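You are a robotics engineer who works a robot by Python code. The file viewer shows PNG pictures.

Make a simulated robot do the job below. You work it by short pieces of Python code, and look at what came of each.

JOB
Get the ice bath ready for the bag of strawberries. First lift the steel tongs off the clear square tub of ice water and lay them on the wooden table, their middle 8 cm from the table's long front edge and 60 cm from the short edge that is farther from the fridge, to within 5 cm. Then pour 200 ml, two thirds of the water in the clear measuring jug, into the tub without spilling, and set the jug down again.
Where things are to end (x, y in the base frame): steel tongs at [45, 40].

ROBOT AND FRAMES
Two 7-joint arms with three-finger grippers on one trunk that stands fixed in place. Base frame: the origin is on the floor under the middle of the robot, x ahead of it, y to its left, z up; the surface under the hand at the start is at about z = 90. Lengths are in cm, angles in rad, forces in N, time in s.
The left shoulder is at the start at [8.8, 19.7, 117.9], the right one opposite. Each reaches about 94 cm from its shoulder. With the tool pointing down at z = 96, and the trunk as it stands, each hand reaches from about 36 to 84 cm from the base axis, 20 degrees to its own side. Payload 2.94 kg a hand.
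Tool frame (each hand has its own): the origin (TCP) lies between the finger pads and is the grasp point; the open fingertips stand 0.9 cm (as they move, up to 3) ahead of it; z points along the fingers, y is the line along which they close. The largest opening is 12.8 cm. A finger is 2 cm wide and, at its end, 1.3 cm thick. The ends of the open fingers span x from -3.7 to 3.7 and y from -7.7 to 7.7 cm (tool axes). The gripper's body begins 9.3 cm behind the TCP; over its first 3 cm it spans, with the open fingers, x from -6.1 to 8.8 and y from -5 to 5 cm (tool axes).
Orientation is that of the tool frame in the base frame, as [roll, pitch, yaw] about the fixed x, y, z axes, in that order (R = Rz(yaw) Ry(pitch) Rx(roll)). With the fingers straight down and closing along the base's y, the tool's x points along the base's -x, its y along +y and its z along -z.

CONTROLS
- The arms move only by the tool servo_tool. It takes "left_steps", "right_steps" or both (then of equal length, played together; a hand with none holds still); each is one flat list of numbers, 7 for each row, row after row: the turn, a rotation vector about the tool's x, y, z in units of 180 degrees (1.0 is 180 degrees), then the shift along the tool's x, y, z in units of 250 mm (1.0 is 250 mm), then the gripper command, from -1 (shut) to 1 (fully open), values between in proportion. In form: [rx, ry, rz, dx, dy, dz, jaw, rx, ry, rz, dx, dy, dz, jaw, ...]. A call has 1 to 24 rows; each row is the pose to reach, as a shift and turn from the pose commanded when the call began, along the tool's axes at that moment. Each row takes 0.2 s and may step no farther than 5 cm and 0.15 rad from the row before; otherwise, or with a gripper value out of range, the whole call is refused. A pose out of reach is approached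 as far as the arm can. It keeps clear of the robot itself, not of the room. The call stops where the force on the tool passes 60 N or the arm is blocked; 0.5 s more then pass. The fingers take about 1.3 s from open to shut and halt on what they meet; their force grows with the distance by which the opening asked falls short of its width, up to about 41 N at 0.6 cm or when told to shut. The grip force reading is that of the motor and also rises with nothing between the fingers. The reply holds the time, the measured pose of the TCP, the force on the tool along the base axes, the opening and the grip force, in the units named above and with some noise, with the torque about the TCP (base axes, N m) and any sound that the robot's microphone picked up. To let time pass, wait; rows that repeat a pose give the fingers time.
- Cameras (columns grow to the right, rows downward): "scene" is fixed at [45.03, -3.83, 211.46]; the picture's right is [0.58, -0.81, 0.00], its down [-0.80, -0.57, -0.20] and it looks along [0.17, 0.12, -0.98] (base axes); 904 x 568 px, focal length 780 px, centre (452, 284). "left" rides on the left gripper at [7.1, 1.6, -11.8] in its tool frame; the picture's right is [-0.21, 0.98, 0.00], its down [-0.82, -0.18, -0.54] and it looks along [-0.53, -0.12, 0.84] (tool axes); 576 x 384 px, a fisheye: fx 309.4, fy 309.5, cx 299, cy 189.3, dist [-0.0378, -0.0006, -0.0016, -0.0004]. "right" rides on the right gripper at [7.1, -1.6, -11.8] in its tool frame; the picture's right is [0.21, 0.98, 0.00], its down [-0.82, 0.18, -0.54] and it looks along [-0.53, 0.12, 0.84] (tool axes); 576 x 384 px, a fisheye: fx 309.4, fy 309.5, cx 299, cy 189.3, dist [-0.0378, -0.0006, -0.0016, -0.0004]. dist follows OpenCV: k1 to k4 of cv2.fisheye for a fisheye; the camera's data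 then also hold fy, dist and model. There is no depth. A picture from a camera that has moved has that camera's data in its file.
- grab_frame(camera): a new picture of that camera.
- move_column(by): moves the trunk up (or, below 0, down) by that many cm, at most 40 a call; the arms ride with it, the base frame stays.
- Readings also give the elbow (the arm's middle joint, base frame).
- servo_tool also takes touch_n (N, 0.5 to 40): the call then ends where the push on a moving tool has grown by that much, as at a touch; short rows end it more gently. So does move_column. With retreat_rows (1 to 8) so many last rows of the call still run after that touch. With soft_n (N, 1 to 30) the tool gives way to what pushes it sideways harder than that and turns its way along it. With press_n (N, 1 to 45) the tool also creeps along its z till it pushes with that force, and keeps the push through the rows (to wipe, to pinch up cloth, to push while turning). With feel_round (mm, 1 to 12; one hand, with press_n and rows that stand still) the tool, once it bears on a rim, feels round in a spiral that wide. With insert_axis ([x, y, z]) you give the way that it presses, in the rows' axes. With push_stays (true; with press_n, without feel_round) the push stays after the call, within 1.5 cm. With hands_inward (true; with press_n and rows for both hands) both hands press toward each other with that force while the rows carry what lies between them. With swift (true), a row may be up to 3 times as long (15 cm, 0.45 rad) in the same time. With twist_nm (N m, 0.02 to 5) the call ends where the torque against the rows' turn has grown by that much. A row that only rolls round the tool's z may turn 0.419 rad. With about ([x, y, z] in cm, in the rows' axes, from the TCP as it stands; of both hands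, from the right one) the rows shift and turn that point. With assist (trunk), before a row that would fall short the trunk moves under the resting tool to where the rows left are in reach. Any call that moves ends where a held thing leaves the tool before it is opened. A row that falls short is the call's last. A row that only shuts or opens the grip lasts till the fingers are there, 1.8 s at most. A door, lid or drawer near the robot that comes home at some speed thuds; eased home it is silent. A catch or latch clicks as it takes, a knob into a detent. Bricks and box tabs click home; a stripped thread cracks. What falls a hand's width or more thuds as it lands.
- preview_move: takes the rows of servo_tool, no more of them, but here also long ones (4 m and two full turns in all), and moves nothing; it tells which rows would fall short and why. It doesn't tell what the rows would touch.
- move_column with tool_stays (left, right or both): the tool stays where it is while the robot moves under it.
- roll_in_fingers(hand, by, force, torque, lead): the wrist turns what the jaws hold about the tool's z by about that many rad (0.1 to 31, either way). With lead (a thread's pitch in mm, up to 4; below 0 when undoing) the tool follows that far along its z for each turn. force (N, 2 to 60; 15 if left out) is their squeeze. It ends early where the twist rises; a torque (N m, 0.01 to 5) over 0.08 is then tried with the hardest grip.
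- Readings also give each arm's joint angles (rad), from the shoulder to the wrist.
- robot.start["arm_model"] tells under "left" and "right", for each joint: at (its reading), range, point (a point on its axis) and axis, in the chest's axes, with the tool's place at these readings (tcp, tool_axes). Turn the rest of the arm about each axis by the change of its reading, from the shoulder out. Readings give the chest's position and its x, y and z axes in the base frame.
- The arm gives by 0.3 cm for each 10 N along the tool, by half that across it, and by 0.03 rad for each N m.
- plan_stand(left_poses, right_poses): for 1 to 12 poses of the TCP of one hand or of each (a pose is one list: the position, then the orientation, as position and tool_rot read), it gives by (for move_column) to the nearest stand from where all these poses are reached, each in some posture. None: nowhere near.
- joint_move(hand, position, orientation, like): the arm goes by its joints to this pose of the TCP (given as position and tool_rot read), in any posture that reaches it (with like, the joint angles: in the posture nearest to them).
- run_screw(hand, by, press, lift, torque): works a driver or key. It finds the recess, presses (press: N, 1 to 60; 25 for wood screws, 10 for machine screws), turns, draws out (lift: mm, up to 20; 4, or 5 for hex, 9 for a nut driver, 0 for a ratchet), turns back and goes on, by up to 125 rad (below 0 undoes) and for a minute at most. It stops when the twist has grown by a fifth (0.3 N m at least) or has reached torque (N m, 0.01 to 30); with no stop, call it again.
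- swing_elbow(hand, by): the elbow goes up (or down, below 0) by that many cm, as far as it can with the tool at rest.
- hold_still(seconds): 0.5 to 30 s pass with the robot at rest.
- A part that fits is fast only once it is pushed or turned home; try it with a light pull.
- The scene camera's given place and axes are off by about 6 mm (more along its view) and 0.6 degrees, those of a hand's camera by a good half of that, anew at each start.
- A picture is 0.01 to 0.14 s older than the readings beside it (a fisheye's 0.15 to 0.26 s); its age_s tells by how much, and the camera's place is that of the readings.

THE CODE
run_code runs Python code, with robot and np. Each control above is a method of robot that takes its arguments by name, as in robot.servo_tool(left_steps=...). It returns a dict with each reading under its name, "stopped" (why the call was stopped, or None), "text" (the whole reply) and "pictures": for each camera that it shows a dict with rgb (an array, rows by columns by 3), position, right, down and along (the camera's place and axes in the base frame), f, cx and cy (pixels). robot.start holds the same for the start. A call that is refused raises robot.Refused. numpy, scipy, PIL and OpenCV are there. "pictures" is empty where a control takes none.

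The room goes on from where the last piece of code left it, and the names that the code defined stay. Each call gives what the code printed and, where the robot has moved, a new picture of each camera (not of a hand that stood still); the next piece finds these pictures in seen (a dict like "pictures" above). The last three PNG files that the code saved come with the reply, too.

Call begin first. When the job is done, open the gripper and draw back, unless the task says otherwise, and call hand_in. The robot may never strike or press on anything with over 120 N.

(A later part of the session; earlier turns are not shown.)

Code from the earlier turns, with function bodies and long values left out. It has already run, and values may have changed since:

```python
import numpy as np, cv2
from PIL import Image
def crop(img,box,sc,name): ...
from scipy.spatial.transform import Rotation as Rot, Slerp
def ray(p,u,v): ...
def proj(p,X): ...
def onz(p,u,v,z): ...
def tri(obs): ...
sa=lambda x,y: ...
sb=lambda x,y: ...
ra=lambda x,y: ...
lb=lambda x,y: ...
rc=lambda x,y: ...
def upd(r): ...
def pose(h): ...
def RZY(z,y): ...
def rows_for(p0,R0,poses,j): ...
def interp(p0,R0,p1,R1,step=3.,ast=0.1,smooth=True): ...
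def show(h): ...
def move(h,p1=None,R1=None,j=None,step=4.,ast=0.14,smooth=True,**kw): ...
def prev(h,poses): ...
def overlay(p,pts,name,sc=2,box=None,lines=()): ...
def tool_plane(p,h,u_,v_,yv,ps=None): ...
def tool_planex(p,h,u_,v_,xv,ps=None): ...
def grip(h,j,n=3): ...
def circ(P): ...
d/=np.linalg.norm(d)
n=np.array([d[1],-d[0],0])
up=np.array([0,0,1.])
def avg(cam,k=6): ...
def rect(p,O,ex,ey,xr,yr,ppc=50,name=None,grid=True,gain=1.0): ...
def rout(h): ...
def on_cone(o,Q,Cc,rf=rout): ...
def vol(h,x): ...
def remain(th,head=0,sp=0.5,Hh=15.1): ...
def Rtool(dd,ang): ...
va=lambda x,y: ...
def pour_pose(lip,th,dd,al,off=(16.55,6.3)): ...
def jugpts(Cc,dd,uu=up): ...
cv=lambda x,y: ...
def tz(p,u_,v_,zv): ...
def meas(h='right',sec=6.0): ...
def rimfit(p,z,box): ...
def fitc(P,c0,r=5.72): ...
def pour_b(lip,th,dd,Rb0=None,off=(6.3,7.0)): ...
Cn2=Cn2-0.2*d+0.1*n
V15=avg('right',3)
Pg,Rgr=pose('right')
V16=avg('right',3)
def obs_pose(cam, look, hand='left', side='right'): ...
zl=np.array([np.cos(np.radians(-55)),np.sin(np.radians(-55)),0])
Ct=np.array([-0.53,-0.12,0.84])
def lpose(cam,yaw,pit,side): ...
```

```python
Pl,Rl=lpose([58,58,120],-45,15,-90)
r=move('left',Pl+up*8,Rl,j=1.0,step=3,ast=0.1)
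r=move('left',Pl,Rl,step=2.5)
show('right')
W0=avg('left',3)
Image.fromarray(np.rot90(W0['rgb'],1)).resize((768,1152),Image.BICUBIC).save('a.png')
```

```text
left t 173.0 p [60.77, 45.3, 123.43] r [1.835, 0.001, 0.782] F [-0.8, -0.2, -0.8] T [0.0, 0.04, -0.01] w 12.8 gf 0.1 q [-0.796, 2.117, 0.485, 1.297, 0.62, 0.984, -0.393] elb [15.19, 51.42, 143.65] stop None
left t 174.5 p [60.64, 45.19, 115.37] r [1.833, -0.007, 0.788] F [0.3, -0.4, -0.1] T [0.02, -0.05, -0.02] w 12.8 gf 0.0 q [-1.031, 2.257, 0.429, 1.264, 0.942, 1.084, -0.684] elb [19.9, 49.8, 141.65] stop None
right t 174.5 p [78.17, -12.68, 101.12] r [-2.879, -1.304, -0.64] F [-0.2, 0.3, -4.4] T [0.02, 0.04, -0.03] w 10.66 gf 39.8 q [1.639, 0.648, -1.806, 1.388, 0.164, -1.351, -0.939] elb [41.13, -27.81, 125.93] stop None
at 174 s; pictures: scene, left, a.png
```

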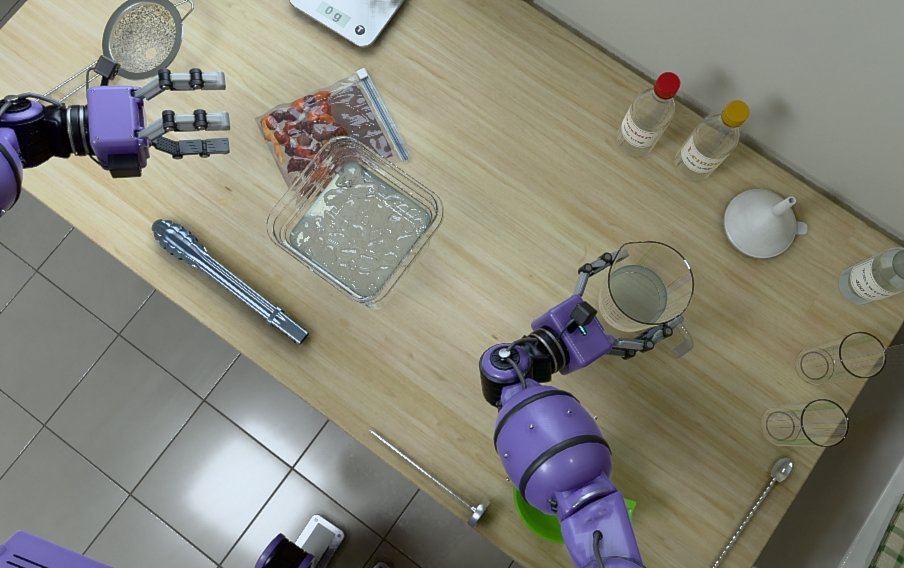

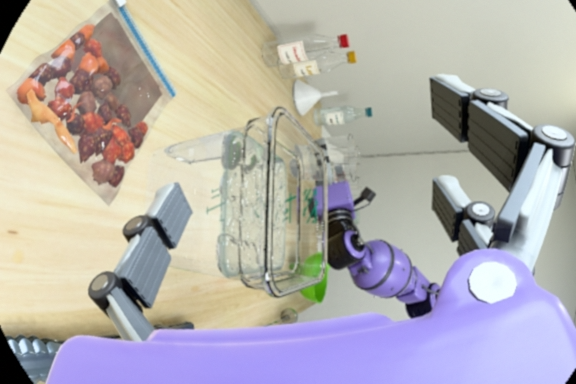

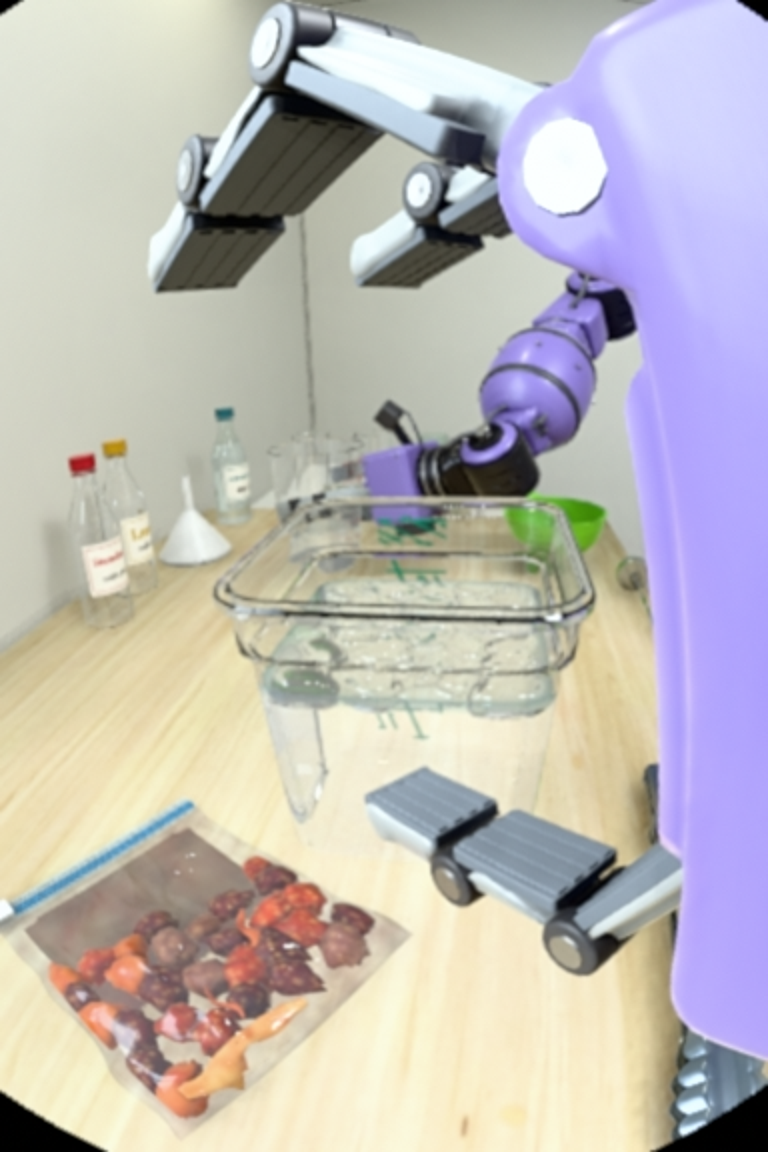

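```python
lip0=Cn2+6.35*d+14.9*up
lipT=Rgr.inv().apply(lip0-Pg)
def jpose(lip,th):
    R=Rot.from_rotvec(-n*np.radians(th))*Rgr
    return np.array(lip,float)-R.apply(lipT),R
def jstate():
    p,R=pose('right');Rj=R*Rgr.inv();ax=Rj.apply(up)
    return (p+R.apply(lipT)).round(2),round(float(np.degrees(np.arctan2(ax@d,ax@up))),2),round(float(np.degrees(np.arcsin(ax@n))),2)
jp=[Cn2+up*h+rout(h)*(d*np.cos(t)+n*np.sin(t)) for h in np.linspace(0,15,16) for t in np.linspace(0,2*np.pi,24,endpoint=False)]+[lip0]
jpT=Rgr.inv().apply(np.array(jp)-Pg)
gb=[[x,y,z] for x in np.linspace(-6.1,5.4,7) for y in (-5,0,5) for z in (-16,-12,-9.3)]+[[7.1+a,-1.6+b,-11.8+c] for a in(-2,2) for b in(-2,2) for c in(-2,2)]
th_=[[x,-7.6,z] for x in(-1.2,1.2) for z in np.linspace(-6.5,0,8)]+[[x,-6.7,2] for x in(-1,1)]
wr=[[7*np.cos(t),7*np.sin(t),z] for t in np.linspace(0,6.28,12) for z in(-20,-24,-28)]
parts={'jug':jpT,'body':np.array(gb),'thumb':np.array(th_),'wrist':np.array(wr)}
def clear(P,R):
    o={}
    for k,v in parts.items():
        X=P+R.apply(v);dx=np.maximum(np.maximum(52.7-X[:,0],X[:,0]-72),0);dy=np.maximum(np.maximum(15-X[:,1],X[:,1]-35.2),0);dz=X[:,2]-108.2
        dist=np.where((dx==0)&(dy==0),dz,np.sqrt(dx**2+dy**2+np.maximum(dz,0)**2));o[k]=round(float(dist.min()),1)
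    return o
print(jstate())
way=[([72,2,112],0),([66,9,121],0),([63,15,122],20),([61.8,20,119],40),([61.3,22.5,116.3],55),([61.3,22.5,115],60),([61.3,22.5,114.2],65),([61.3,22.5,113.5],70),([61.3,22.5,112.8],75),([61.3,22.5,112.5],78)]
for l,t in way: print(l,t,jpose(l,t)[0].round(1),clear(*jpose(l,t)))
prev('right',[jpose(l,t) for l,t in way])
overlay(W0,[[x,y,108] for x in np.linspace(52.9,71.8,10) for y in (15.2,35)]+[[x,y,108] for y in np.linspace(15.2,35,10) for x in (52.9,71.8)]+[[61.3,22.5,z] for z in range(102,116,2)],'a.png',3,(140,70,420,330))
```

```text
(array([ 80.91,  -6.96, 107.85]), 0.29, -0.16)
[72, 2, 112] 0 [ 69.3  -3.7 105.2] {'jug': 13.4, 'body': 7.5, 'thumb': 9.2, 'wrist': 5.4}
[66, 9, 121] 0 [ 63.3   3.3 114.2] {'jug': 7.1, 'body': 4.1, 'thumb': 7.0, 'wrist': 9.6}
[63, 15, 122] 20 [ 59.5   7.5 117.8] {'jug': 5.5, 'body': 5.1, 'thumb': 6.5, 'wrist': 13.5}
[61.8, 20, 119] 40 [ 58.   11.7 117.9] {'jug': 3.8, 'body': 5.4, 'thumb': 4.3, 'wrist': 13.4}
[61.3, 22.5, 116.3] 55 [ 57.5  14.2 117.6] {'jug': 3.2, 'body': 5.9, 'thumb': 2.8, 'wrist': 12.4}
[61.3, 22.5, 115] 60 [ 57.5  14.3 117.1] {'jug': 3.0, 'body': 5.5, 'thumb': 1.9, 'wrist': 11.8}
[61.3, 22.5, 114.2] 65 [ 57.6  14.5 117.1] {'jug': 3.3, 'body': 5.5, 'thumb': 1.7, 'wrist': 11.1}
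[61.3, 22.5, 113.5] 70 [ 57.7  14.8 117.1] {'jug': 3.5, 'body': 5.4, 'thumb': 1.5, 'wrist': 10.6}
[61.3, 22.5, 112.8] 75 [ 57.9  15.1 117.1] {'jug': 3.5, 'body': 5.3, 'thumb': 1.4, 'wrist': 10.1}
[61.3, 22.5, 112.5] 78 [ 57.9  15.3 117.3] {'jug': 3.7, 'body': 5.2, 'thumb': 1.4, 'wrist': 9.9}
every row is in reach
at 174 s; pictures: scene, a.png
```

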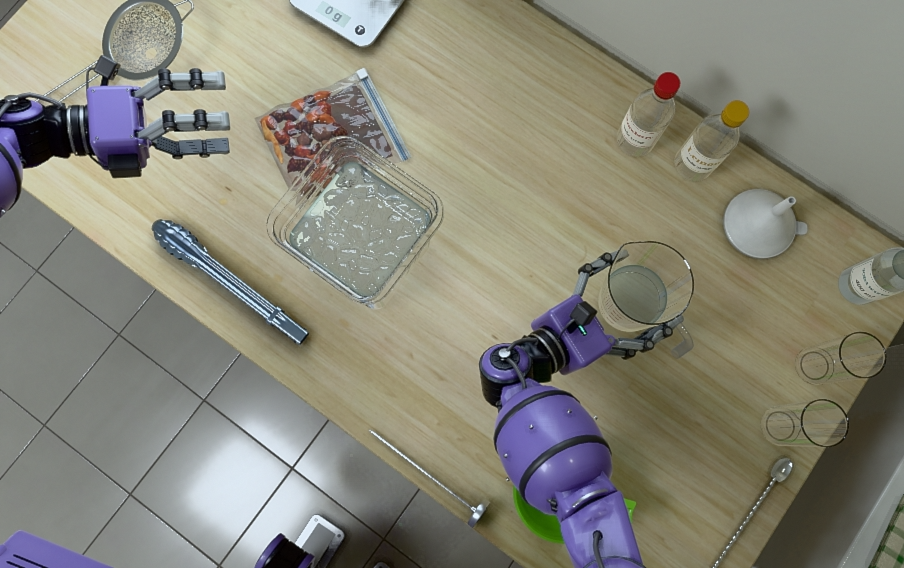

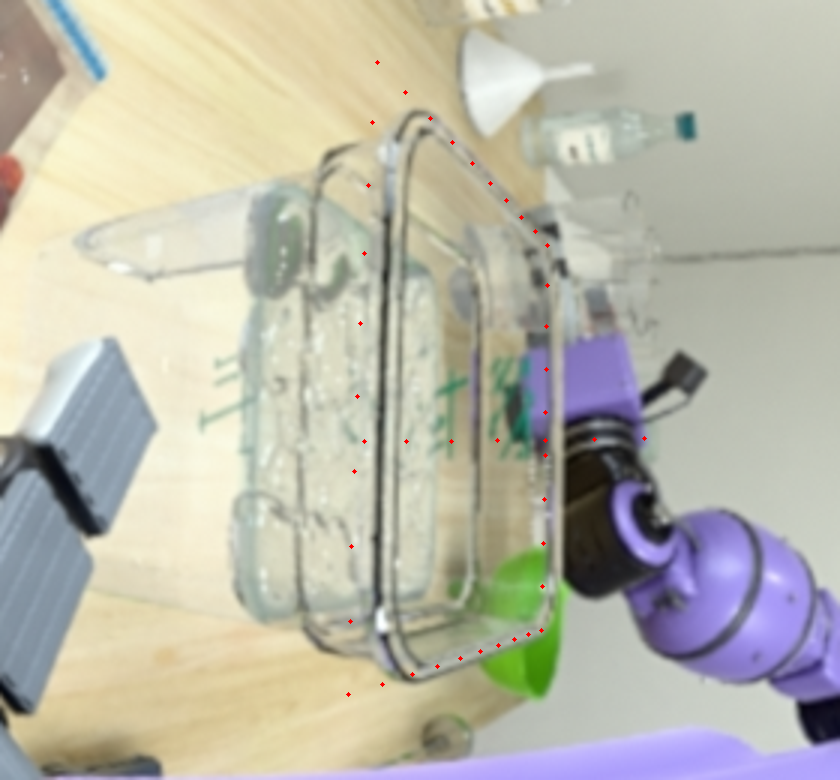

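```python
from scipy.interpolate import PchipInterpolator
def run_rows(ps,**kw):
    p0,R0=pose('right')
    while ps:
        ch,ps=ps[:24],ps[24:]
        r=upd(robot.servo_tool(right_steps=rows_for(p0,R0,ch,-1),**kw))
        if r['stopped']: print('STOP',r['text']);break
        p0,R0=ch[-1]
    ex=[l for l in r['text'].split('\n') if not any(l.startswith(k) for k in('time_s','left','right','trunk','chest'))]
    print('t',r['time_s'],jstate(),'gf',r['right_gripper_force'],'w',r['right_grip_width'],'F',r['right_ft_force'],ex)
    return r
def jmove(ws,nrows,**kw):
    l0,t0,_=jstate();A=np.array([list(l0)+[t0]]+[list(l)+[t] for l,t in ws],float)
    seg=np.linalg.norm(np.diff(A*[1,1,1,0.2],axis=0),axis=1);sx=np.r_[0,np.cumsum(seg)]/seg.sum()
    f=PchipInterpolator(sx,A);ts=np.arange(1,nrows+1)/nrows;ts=3*ts**2-2*ts**3
    return run_rows([jpose(a[:3],a[3]) for a in f(ts)],**kw)
r=jmove([([75,0,114],0),([66,9,121.5],0)],24)
if not r['stopped']:
    r=jmove([([63,15,122.5],20),([61.8,20,119.6],40)],24)
show('right')
def views(name='a.png'):
    W=robot.grab_frame(camera='left')['pictures']['left']
    Image.fromarray(np.rot90(W['rgb'][60:340,190:480],1)).resize((980,1015),Image.BICUBIC).save(name);return W
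W1=views()
```

```text
t 179.6 (array([ 65.81,   8.94, 121.68]), 0.04, 0.19) gf 39.8 w 10.66 F [0.4, -1.3, -5.3] []
t 184.7 (array([ 61.94,  20.03, 119.47]), 39.83, -0.17) gf 39.9 w 10.66 F [0.9, -0.6, -5.2] []
right t 184.7 p [58.14, 11.68, 118.31] r [1.918, -0.903, 0.756] F [0.9, -0.6, -5.2] T [0.09, 0.0, 0.01] w 10.66 gf 39.9 q [2.391, 0.094, -2.018, 1.571, 1.157, -1.789, -1.316] elb [35.79, -1.72, 145.47] stop None
at 185 s; pictures: scene, right, a.png
```

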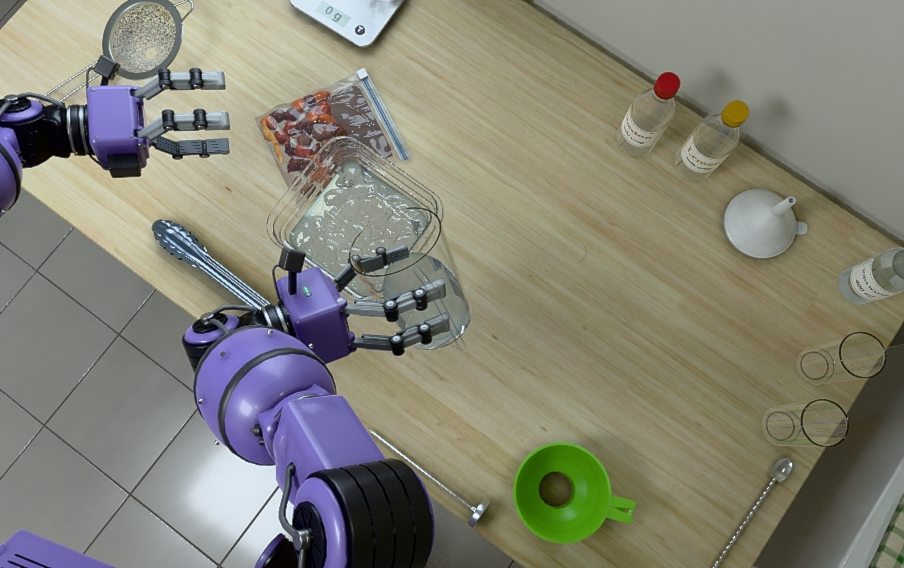

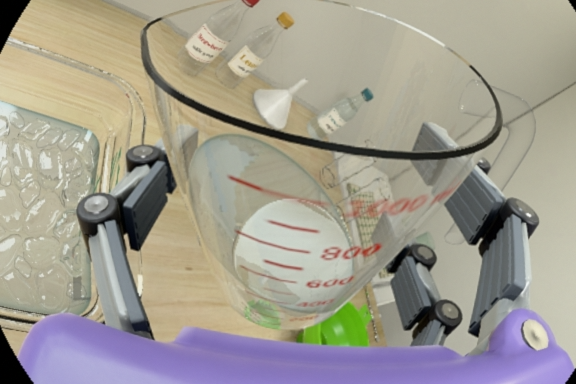

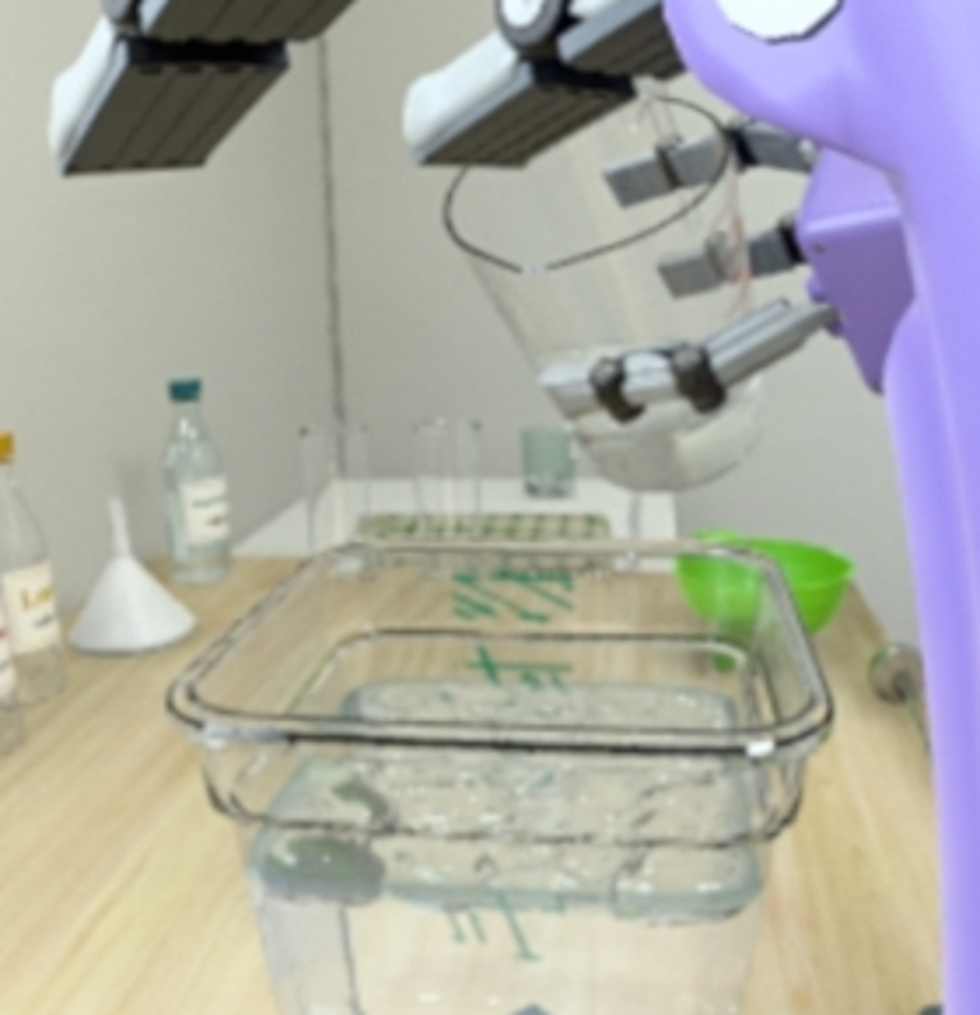

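```python
LX,LY=61.6,23.0
r=jmove([([LX,LY,117.0],54)],18)
show('right')
r=upd(robot.hold_still(seconds=1))
Fref=meas(sec=15)
W2=views()
l,t,_=jstate()
for th in (60,66,72,78): pass
prev('right',[jpose([LX,LY,z],t) for z,t in((115.6,60),(114.6,66),(113.7,72),(113,78))])
Rr2=robot.grab_frame(camera='right')['pictures']['right']
overlay(Rr2,[[x,y,108.3] for x in np.linspace(52.9,71.8,10) for y in (15.2,35)]+[[x,y,108.3] for y in np.linspace(15.2,35,10) for x in (52.9,71.8)]+[[l[0],l[1],z] for z in np.linspace(102,l[2],8)],'b.png',2)
```

```text
t 188.7 (array([ 61.62,  22.95, 116.88]), 54.11, 0.24) gf 39.8 w 10.66 F [-0.7, 0.1, -5.0] []
right t 188.7 p [57.75, 14.63, 118.02] r [1.788, -0.671, 0.84] F [-0.7, 0.1, -5.0] T [0.09, 0.0, 0.0] w 10.66 gf 39.8 q [2.386, -0.028, -2.035, 1.401, 1.21, -1.826, -1.6] elb [34.32, 1.75, 143.64] stop None
meanF [0.01, 0.02, -4.49] T [0.07, -0.02, 0.01] t 204.7 []
every row is in reach
at 205 s; pictures: scene, right, a.png, b.png
```

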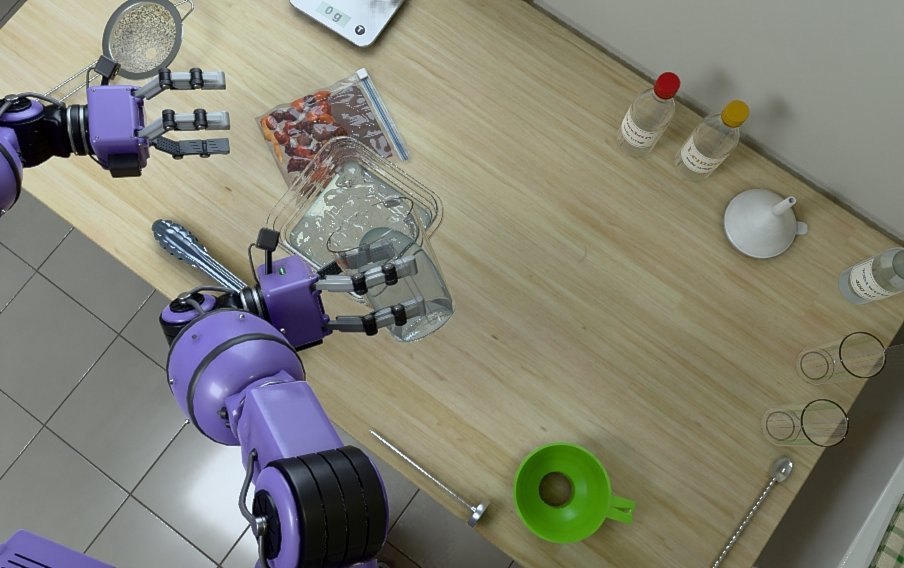

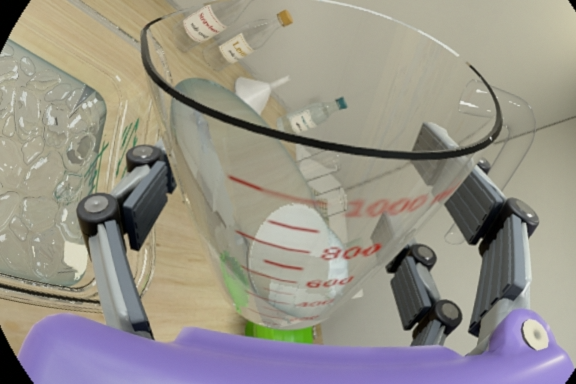

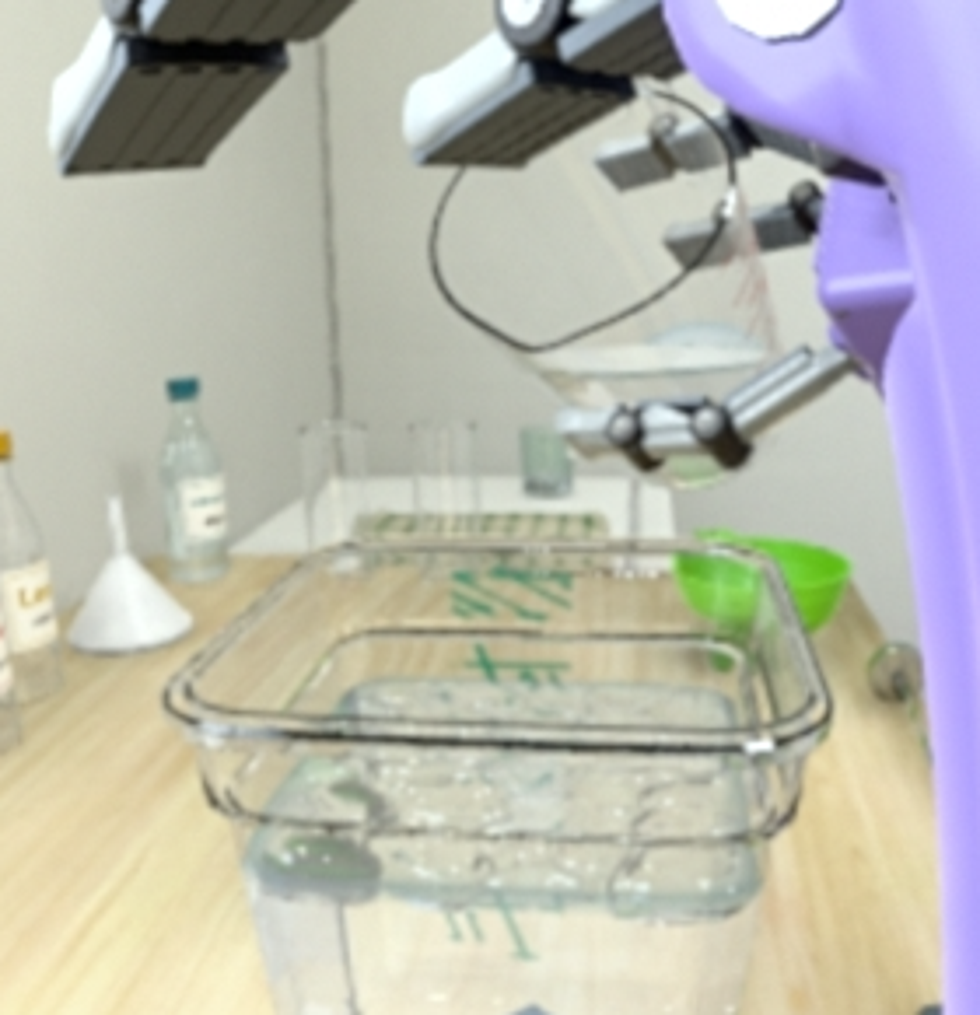

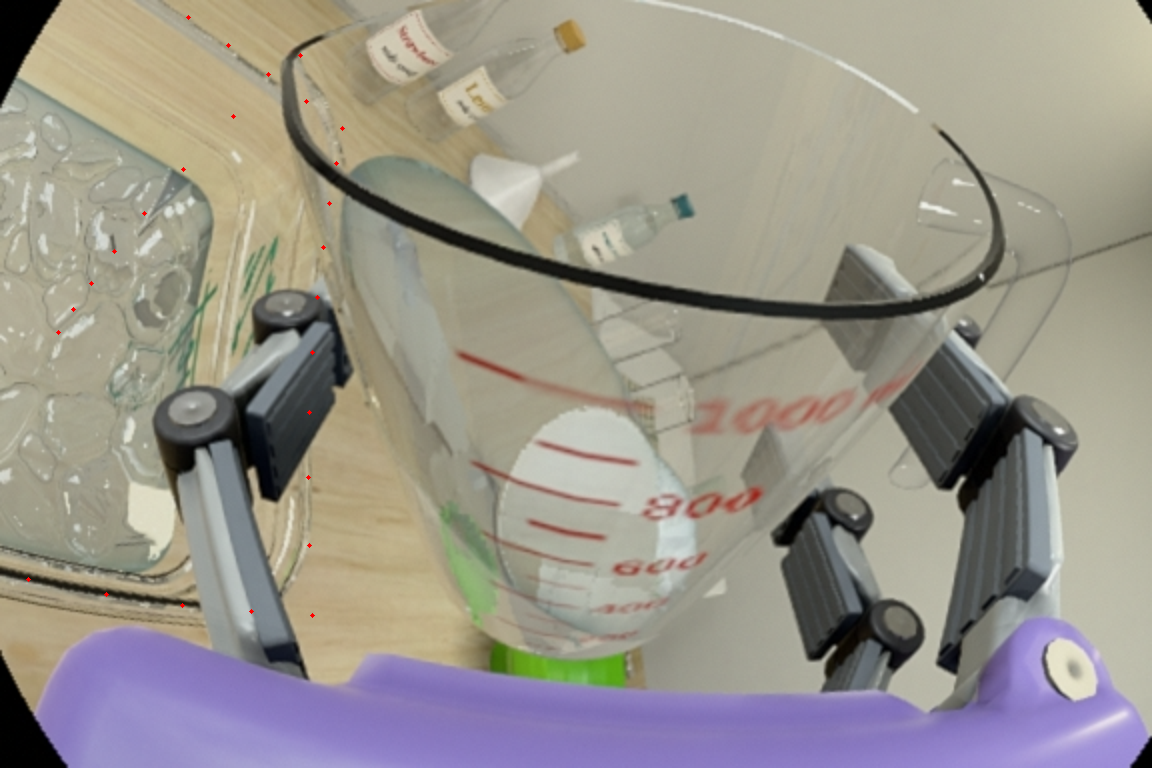

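```python
def lipz(t): return float(np.interp(t,[54,60,65,70,75,80],[117,115.6,114.8,114.1,113.4,113]))
def tilt_rows(t0,t1,nr,hold=0):
    ts=list(np.linspace(t0,t1,nr+1)[1:])+[t1]*hold
    return [jpose([LX,LY,lipz(t)],t) for t in ts]
W0N=4.50
def poured(F): return (W0N+F[2])/9.81*1000
r=run_rows(tilt_rows(54,59,6))
r=run_rows(tilt_rows(59,68,15))
Ra=robot.grab_frame(camera='right')['pictures']['right']
Wa=views('a.png')
r=run_rows(tilt_rows(68,61,4))
r=upd(robot.hold_still(seconds=1))
F=meas(sec=10);print('poured',poured(F));show('right')
Image.fromarray(Ra['rgb']).resize((1152,768),Image.BICUBIC).save('b.png')
```

```text
t 206.3 (array([ 61.52,  23.26, 115.88]), 59.07, 0.16) gf 39.6 w 10.66 F [-0.6, -0.6, -5.3] []
t 209.5 (array([ 61.73,  22.65, 114.46]), 67.68, 0.04) gf 40.1 w 10.66 F [0.0, -0.5, -3.7] []
t 212.2 (array([ 61.47,  23.06, 115.48]), 61.25, -0.11) gf 39.3 w 10.66 F [-0.1, 1.1, -3.6] []
meanF [-0.04, 0.01, -3.73] T [0.07, 0.01, 0.0] t 223.8 []
poured 78.49133537206932
right t 223.8 p [57.74, 14.93, 117.74] r [1.74, -0.552, 0.875] F [-0.2, 0.3, -3.7] T [0.07, 0.01, 0.0] w 10.66 gf 40.1 q [2.37, -0.068, -2.063, 1.356, 1.216, -1.829, -1.724] elb [33.73, 3.15, 142.88] stop None
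at 224 s; pictures: scene, right, a.png, b.png
```

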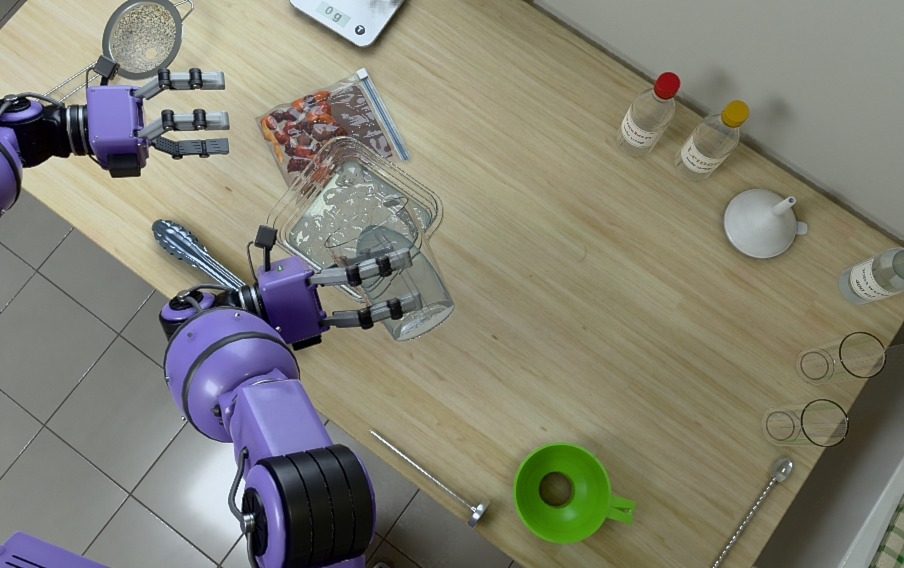

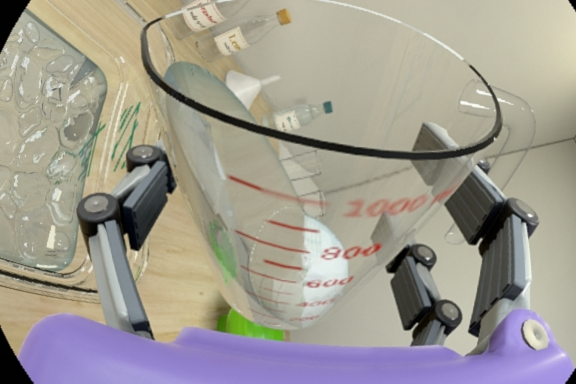

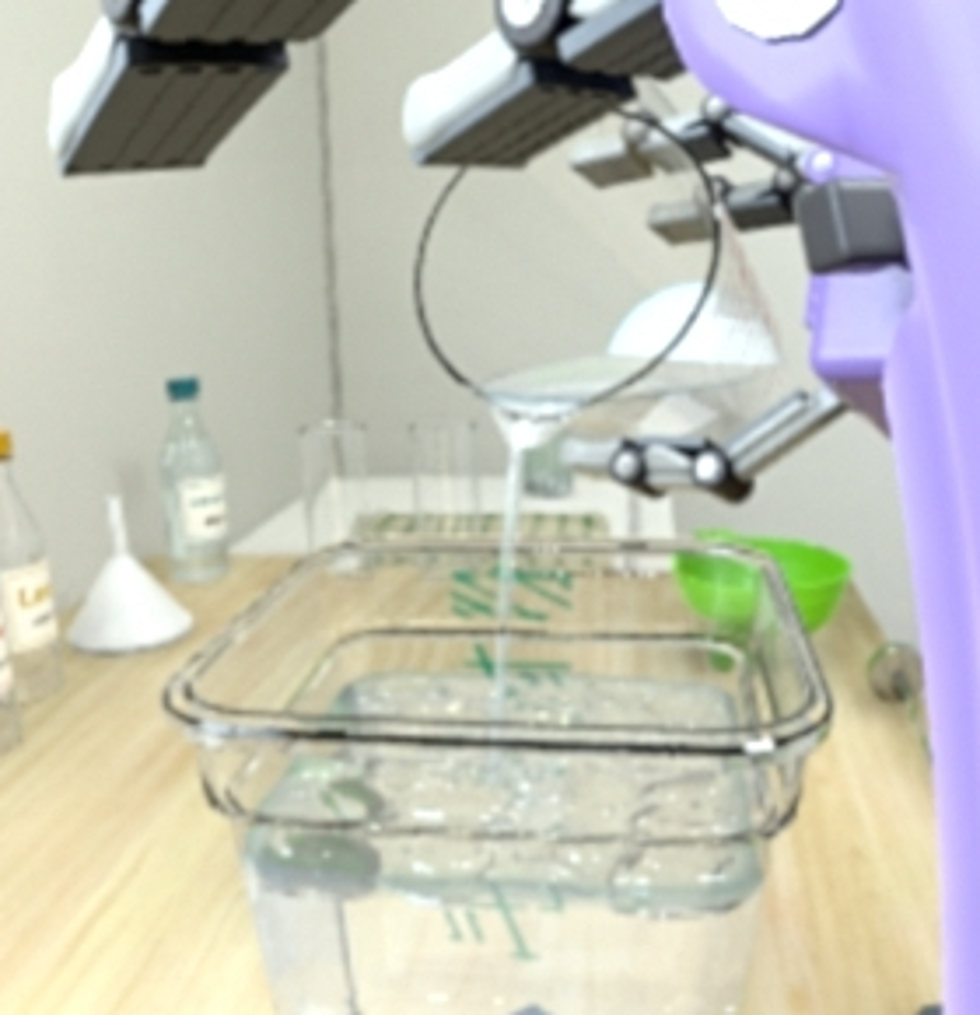

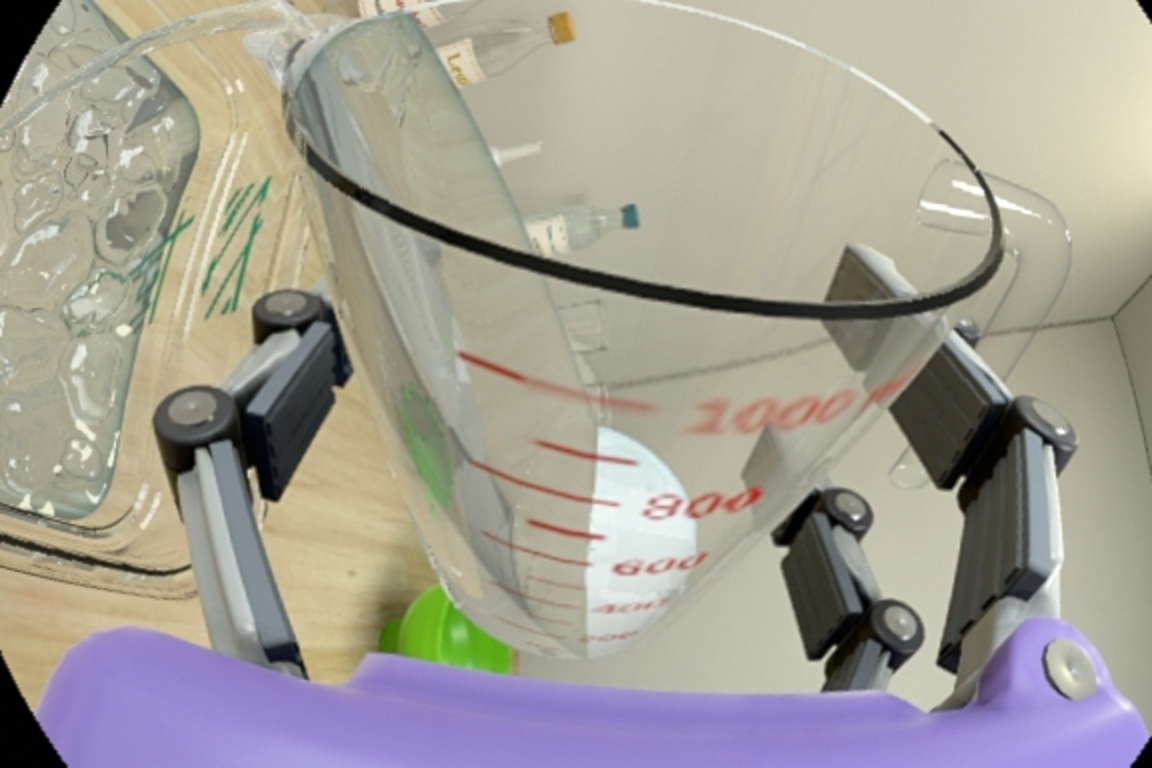

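```python
from scipy.optimize import brentq
hd=brentq(lambda h:remain(67.7,h)-222,0,1);print(hd,[(t,round(300-remain(t,hd))) for t in (71,72,73,74,75,76)])
r=run_rows(tilt_rows(61,65,4)+tilt_rows(65,72.8,14))
Ra=robot.grab_frame(camera='right')['pictures']['right']
Wa=views('a.png')
r=run_rows(tilt_rows(72.8,65,4))
r=upd(robot.hold_still(seconds=1))
F=meas(sec=20);print('poured',poured(F));show('right')
Image.fromarray(Ra['rgb']).resize((1152,768),Image.BICUBIC).save('b.png')
```

```text
0.41435739846459874 [(71, 138), (72, 155), (73, 172), (74, 188), (75, 203), (76, 217)]
t 227.6 (array([ 61.6 ,  23.16, 113.64]), 72.77, -0.12) gf 40.0 w 10.66 F [-0.2, -0.5, -3.6] []
t 230.6 (array([ 61.68,  22.87, 115.08]), 64.89, -0.06) gf 39.5 w 10.66 F [-0.4, -0.3, -3.2] []
meanF [0.03, 0.01, -2.95] T [0.03, 0.0, -0.01] t 251.9 []
poured 158.00203873598366
right t 251.9 p [57.99, 14.89, 117.93] r [1.718, -0.492, 0.887] F [0.2, 0.4, -2.9] T [0.03, 0.0, -0.01] w 10.66 gf 38.9 q [2.365, -0.073, -2.07, 1.342, 1.21, -1.836, -1.789] elb [33.66, 3.12, 142.53] stop None
at 252 s; pictures: scene, right, a.png, b.png
```

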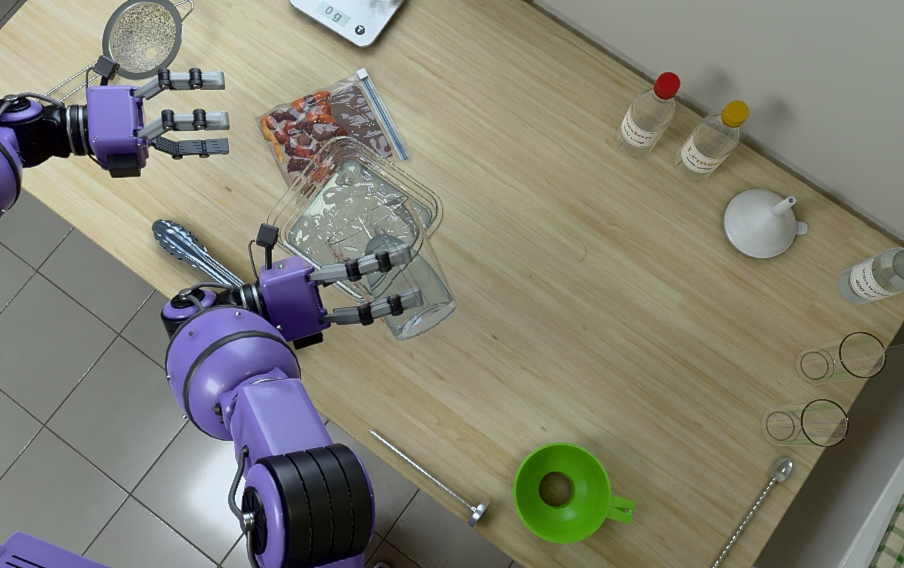

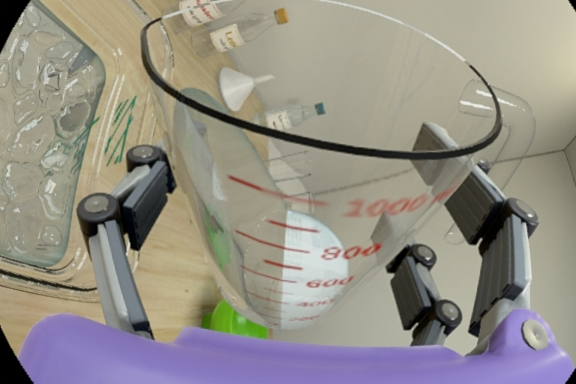

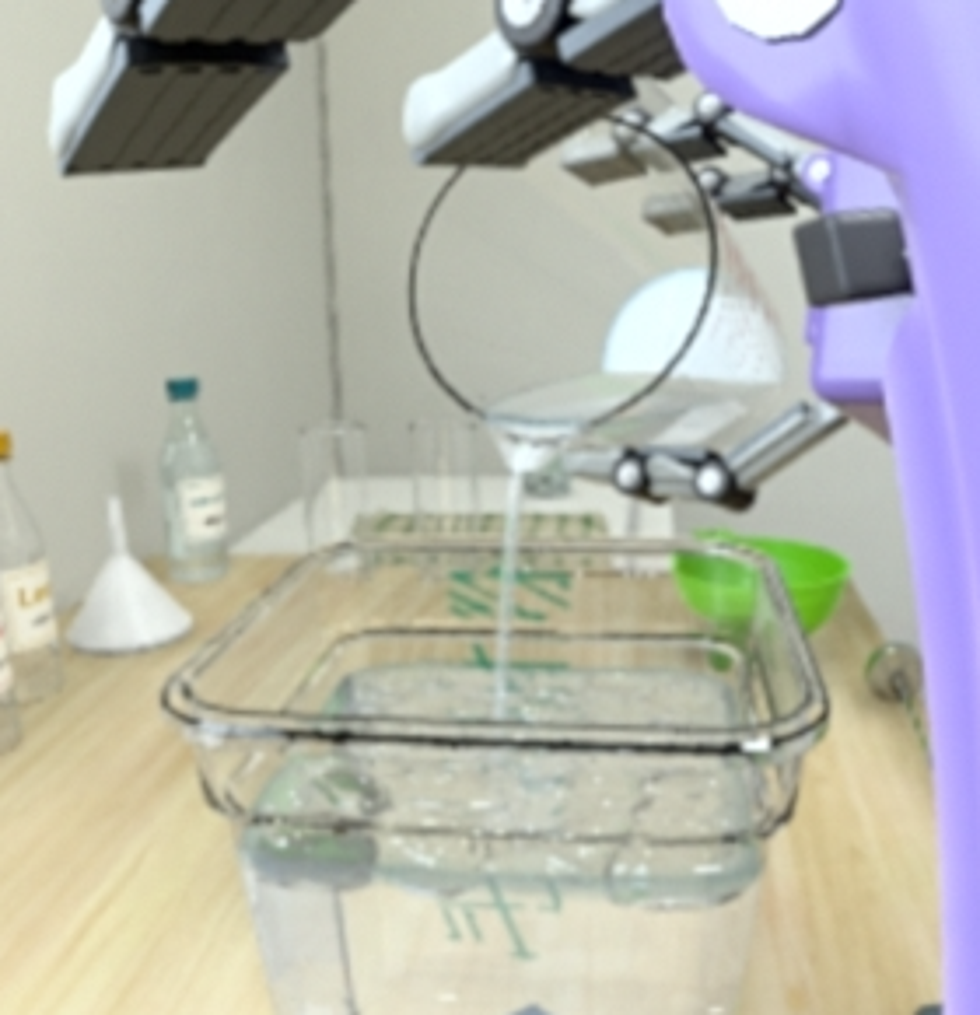

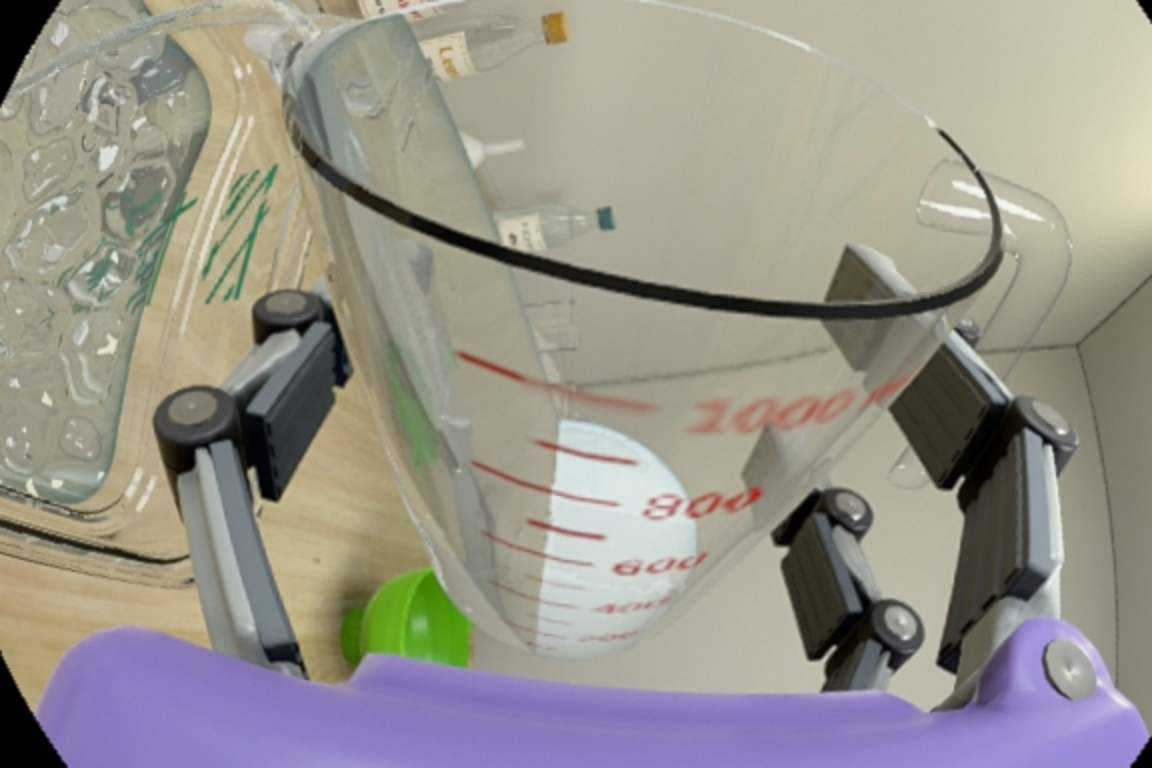

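```python
r=run_rows(tilt_rows(65,70,5)+tilt_rows(70,75.4,10))
Ra=robot.grab_frame(camera='right')['pictures']['right']
Wa=views('a.png')
r=run_rows(tilt_rows(75.4,67,4))
r=upd(robot.hold_still(seconds=1))
F=meas(sec=25);print('poured',poured(F));show('right')
```

```text
t 255.3 (array([ 61.59,  22.95, 113.12]), 75.77, 0.03) gf 39.0 w 10.66 F [-0.3, 0.7, -3.0] []
t 258.3 (array([ 61.53,  22.99, 114.7 ]), 66.74, 0.08) gf 38.9 w 10.66 F [-0.3, 0.6, -2.7] []
meanF [0.07, -0.07, -2.48] T [0.05, -0.01, -0.05] t 284.6 []
poured 205.91233435270132
right t 284.6 p [57.88, 15.05, 117.77] r [1.708, -0.461, 0.887] F [0.5, -0.2, -2.7] T [0.05, -0.01, -0.05] w 10.66 gf 39.4 q [2.356, -0.094, -2.079, 1.318, 1.22, -1.838, -1.826] elb [33.4, 3.47, 141.94] stop None
at 285 s; pictures: scene, a.png
```

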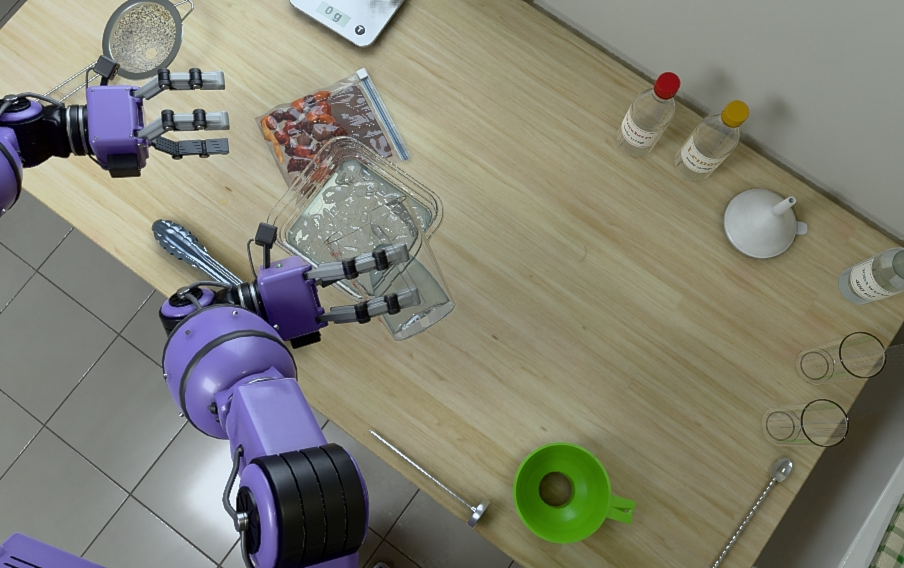

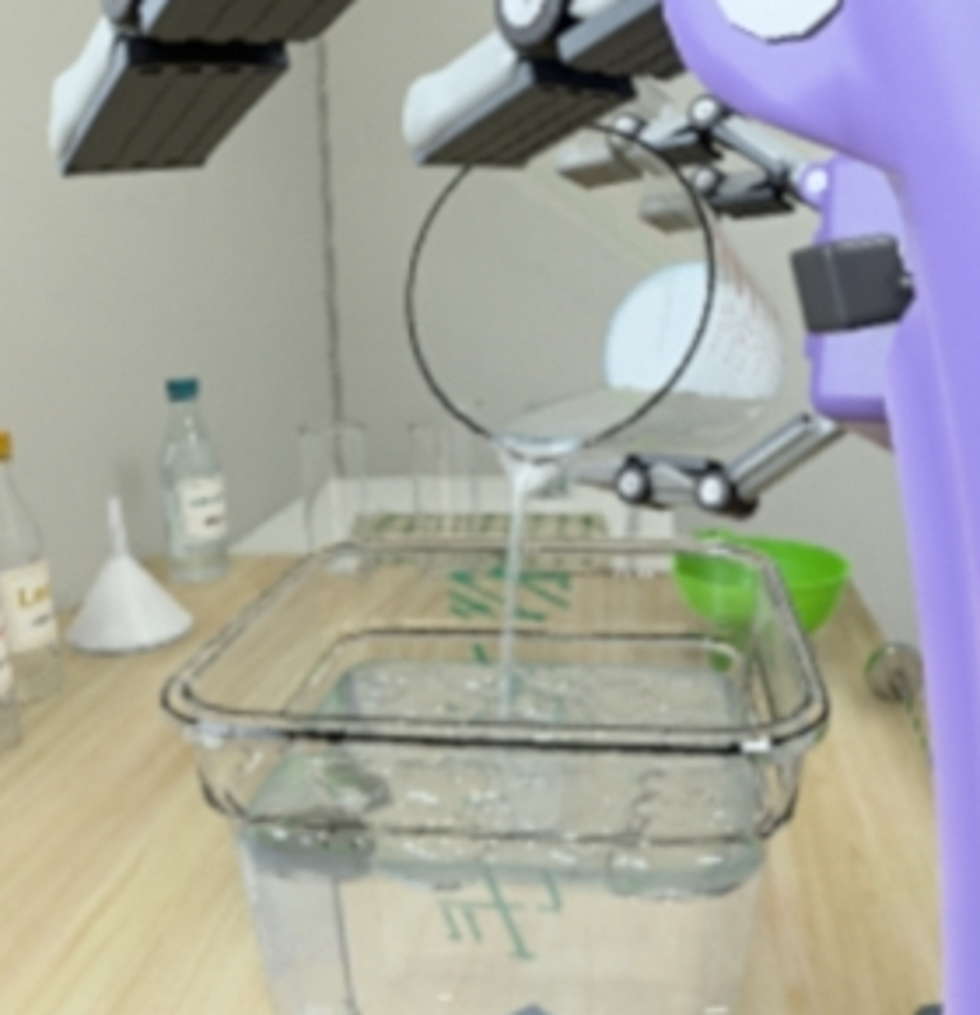

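```python
r=jmove([([LX,LY,117.0],54),([61.8,20,119.8],40)],16)
if not r['stopped']: r=jmove([([63,15,122.5],20),([66,9,121.5],0)],22)
home=lip0+0.8*d
if not r['stopped']: r=jmove([([75,0,114],0),(home+up*2.5,0)],24)
r=upd(robot.hold_still(seconds=1))
F=meas(sec=20);print('poured',poured(F));show('right')
```

```text
t 287.9 (array([ 61.87,  20.  , 119.75]), 40.17, 0.09) gf 39.0 w 10.66 F [0.2, -0.1, -1.5] []
t 292.5 (array([ 65.99,   8.99, 121.29]), 0.06, -0.04) gf 39.0 w 10.66 F [-0.7, 0.4, -2.4] []
t 297.6 (array([ 81.21,  -5.94, 107.49]), -0.2, -0.29) gf 38.9 w 10.66 F [-0.2, 0.0, -2.9] []
meanF [0.07, 0.06, -2.38] T [0.0, 0.0, 0.0] t 318.6 []
poured 216.10601427115188
right t 318.6 p [78.53, -11.63, 100.72] r [-2.845, -1.304, -0.672] F [-0.3, 0.6, -2.0] T [0.0, 0.0, 0.0] w 10.66 gf 38.8 q [1.847, 0.515, -2.185, 1.339, 0.396, -1.265, -0.674] elb [42.89, -21.79, 131.45] stop None
at 319 s; pictures: scene, right
```

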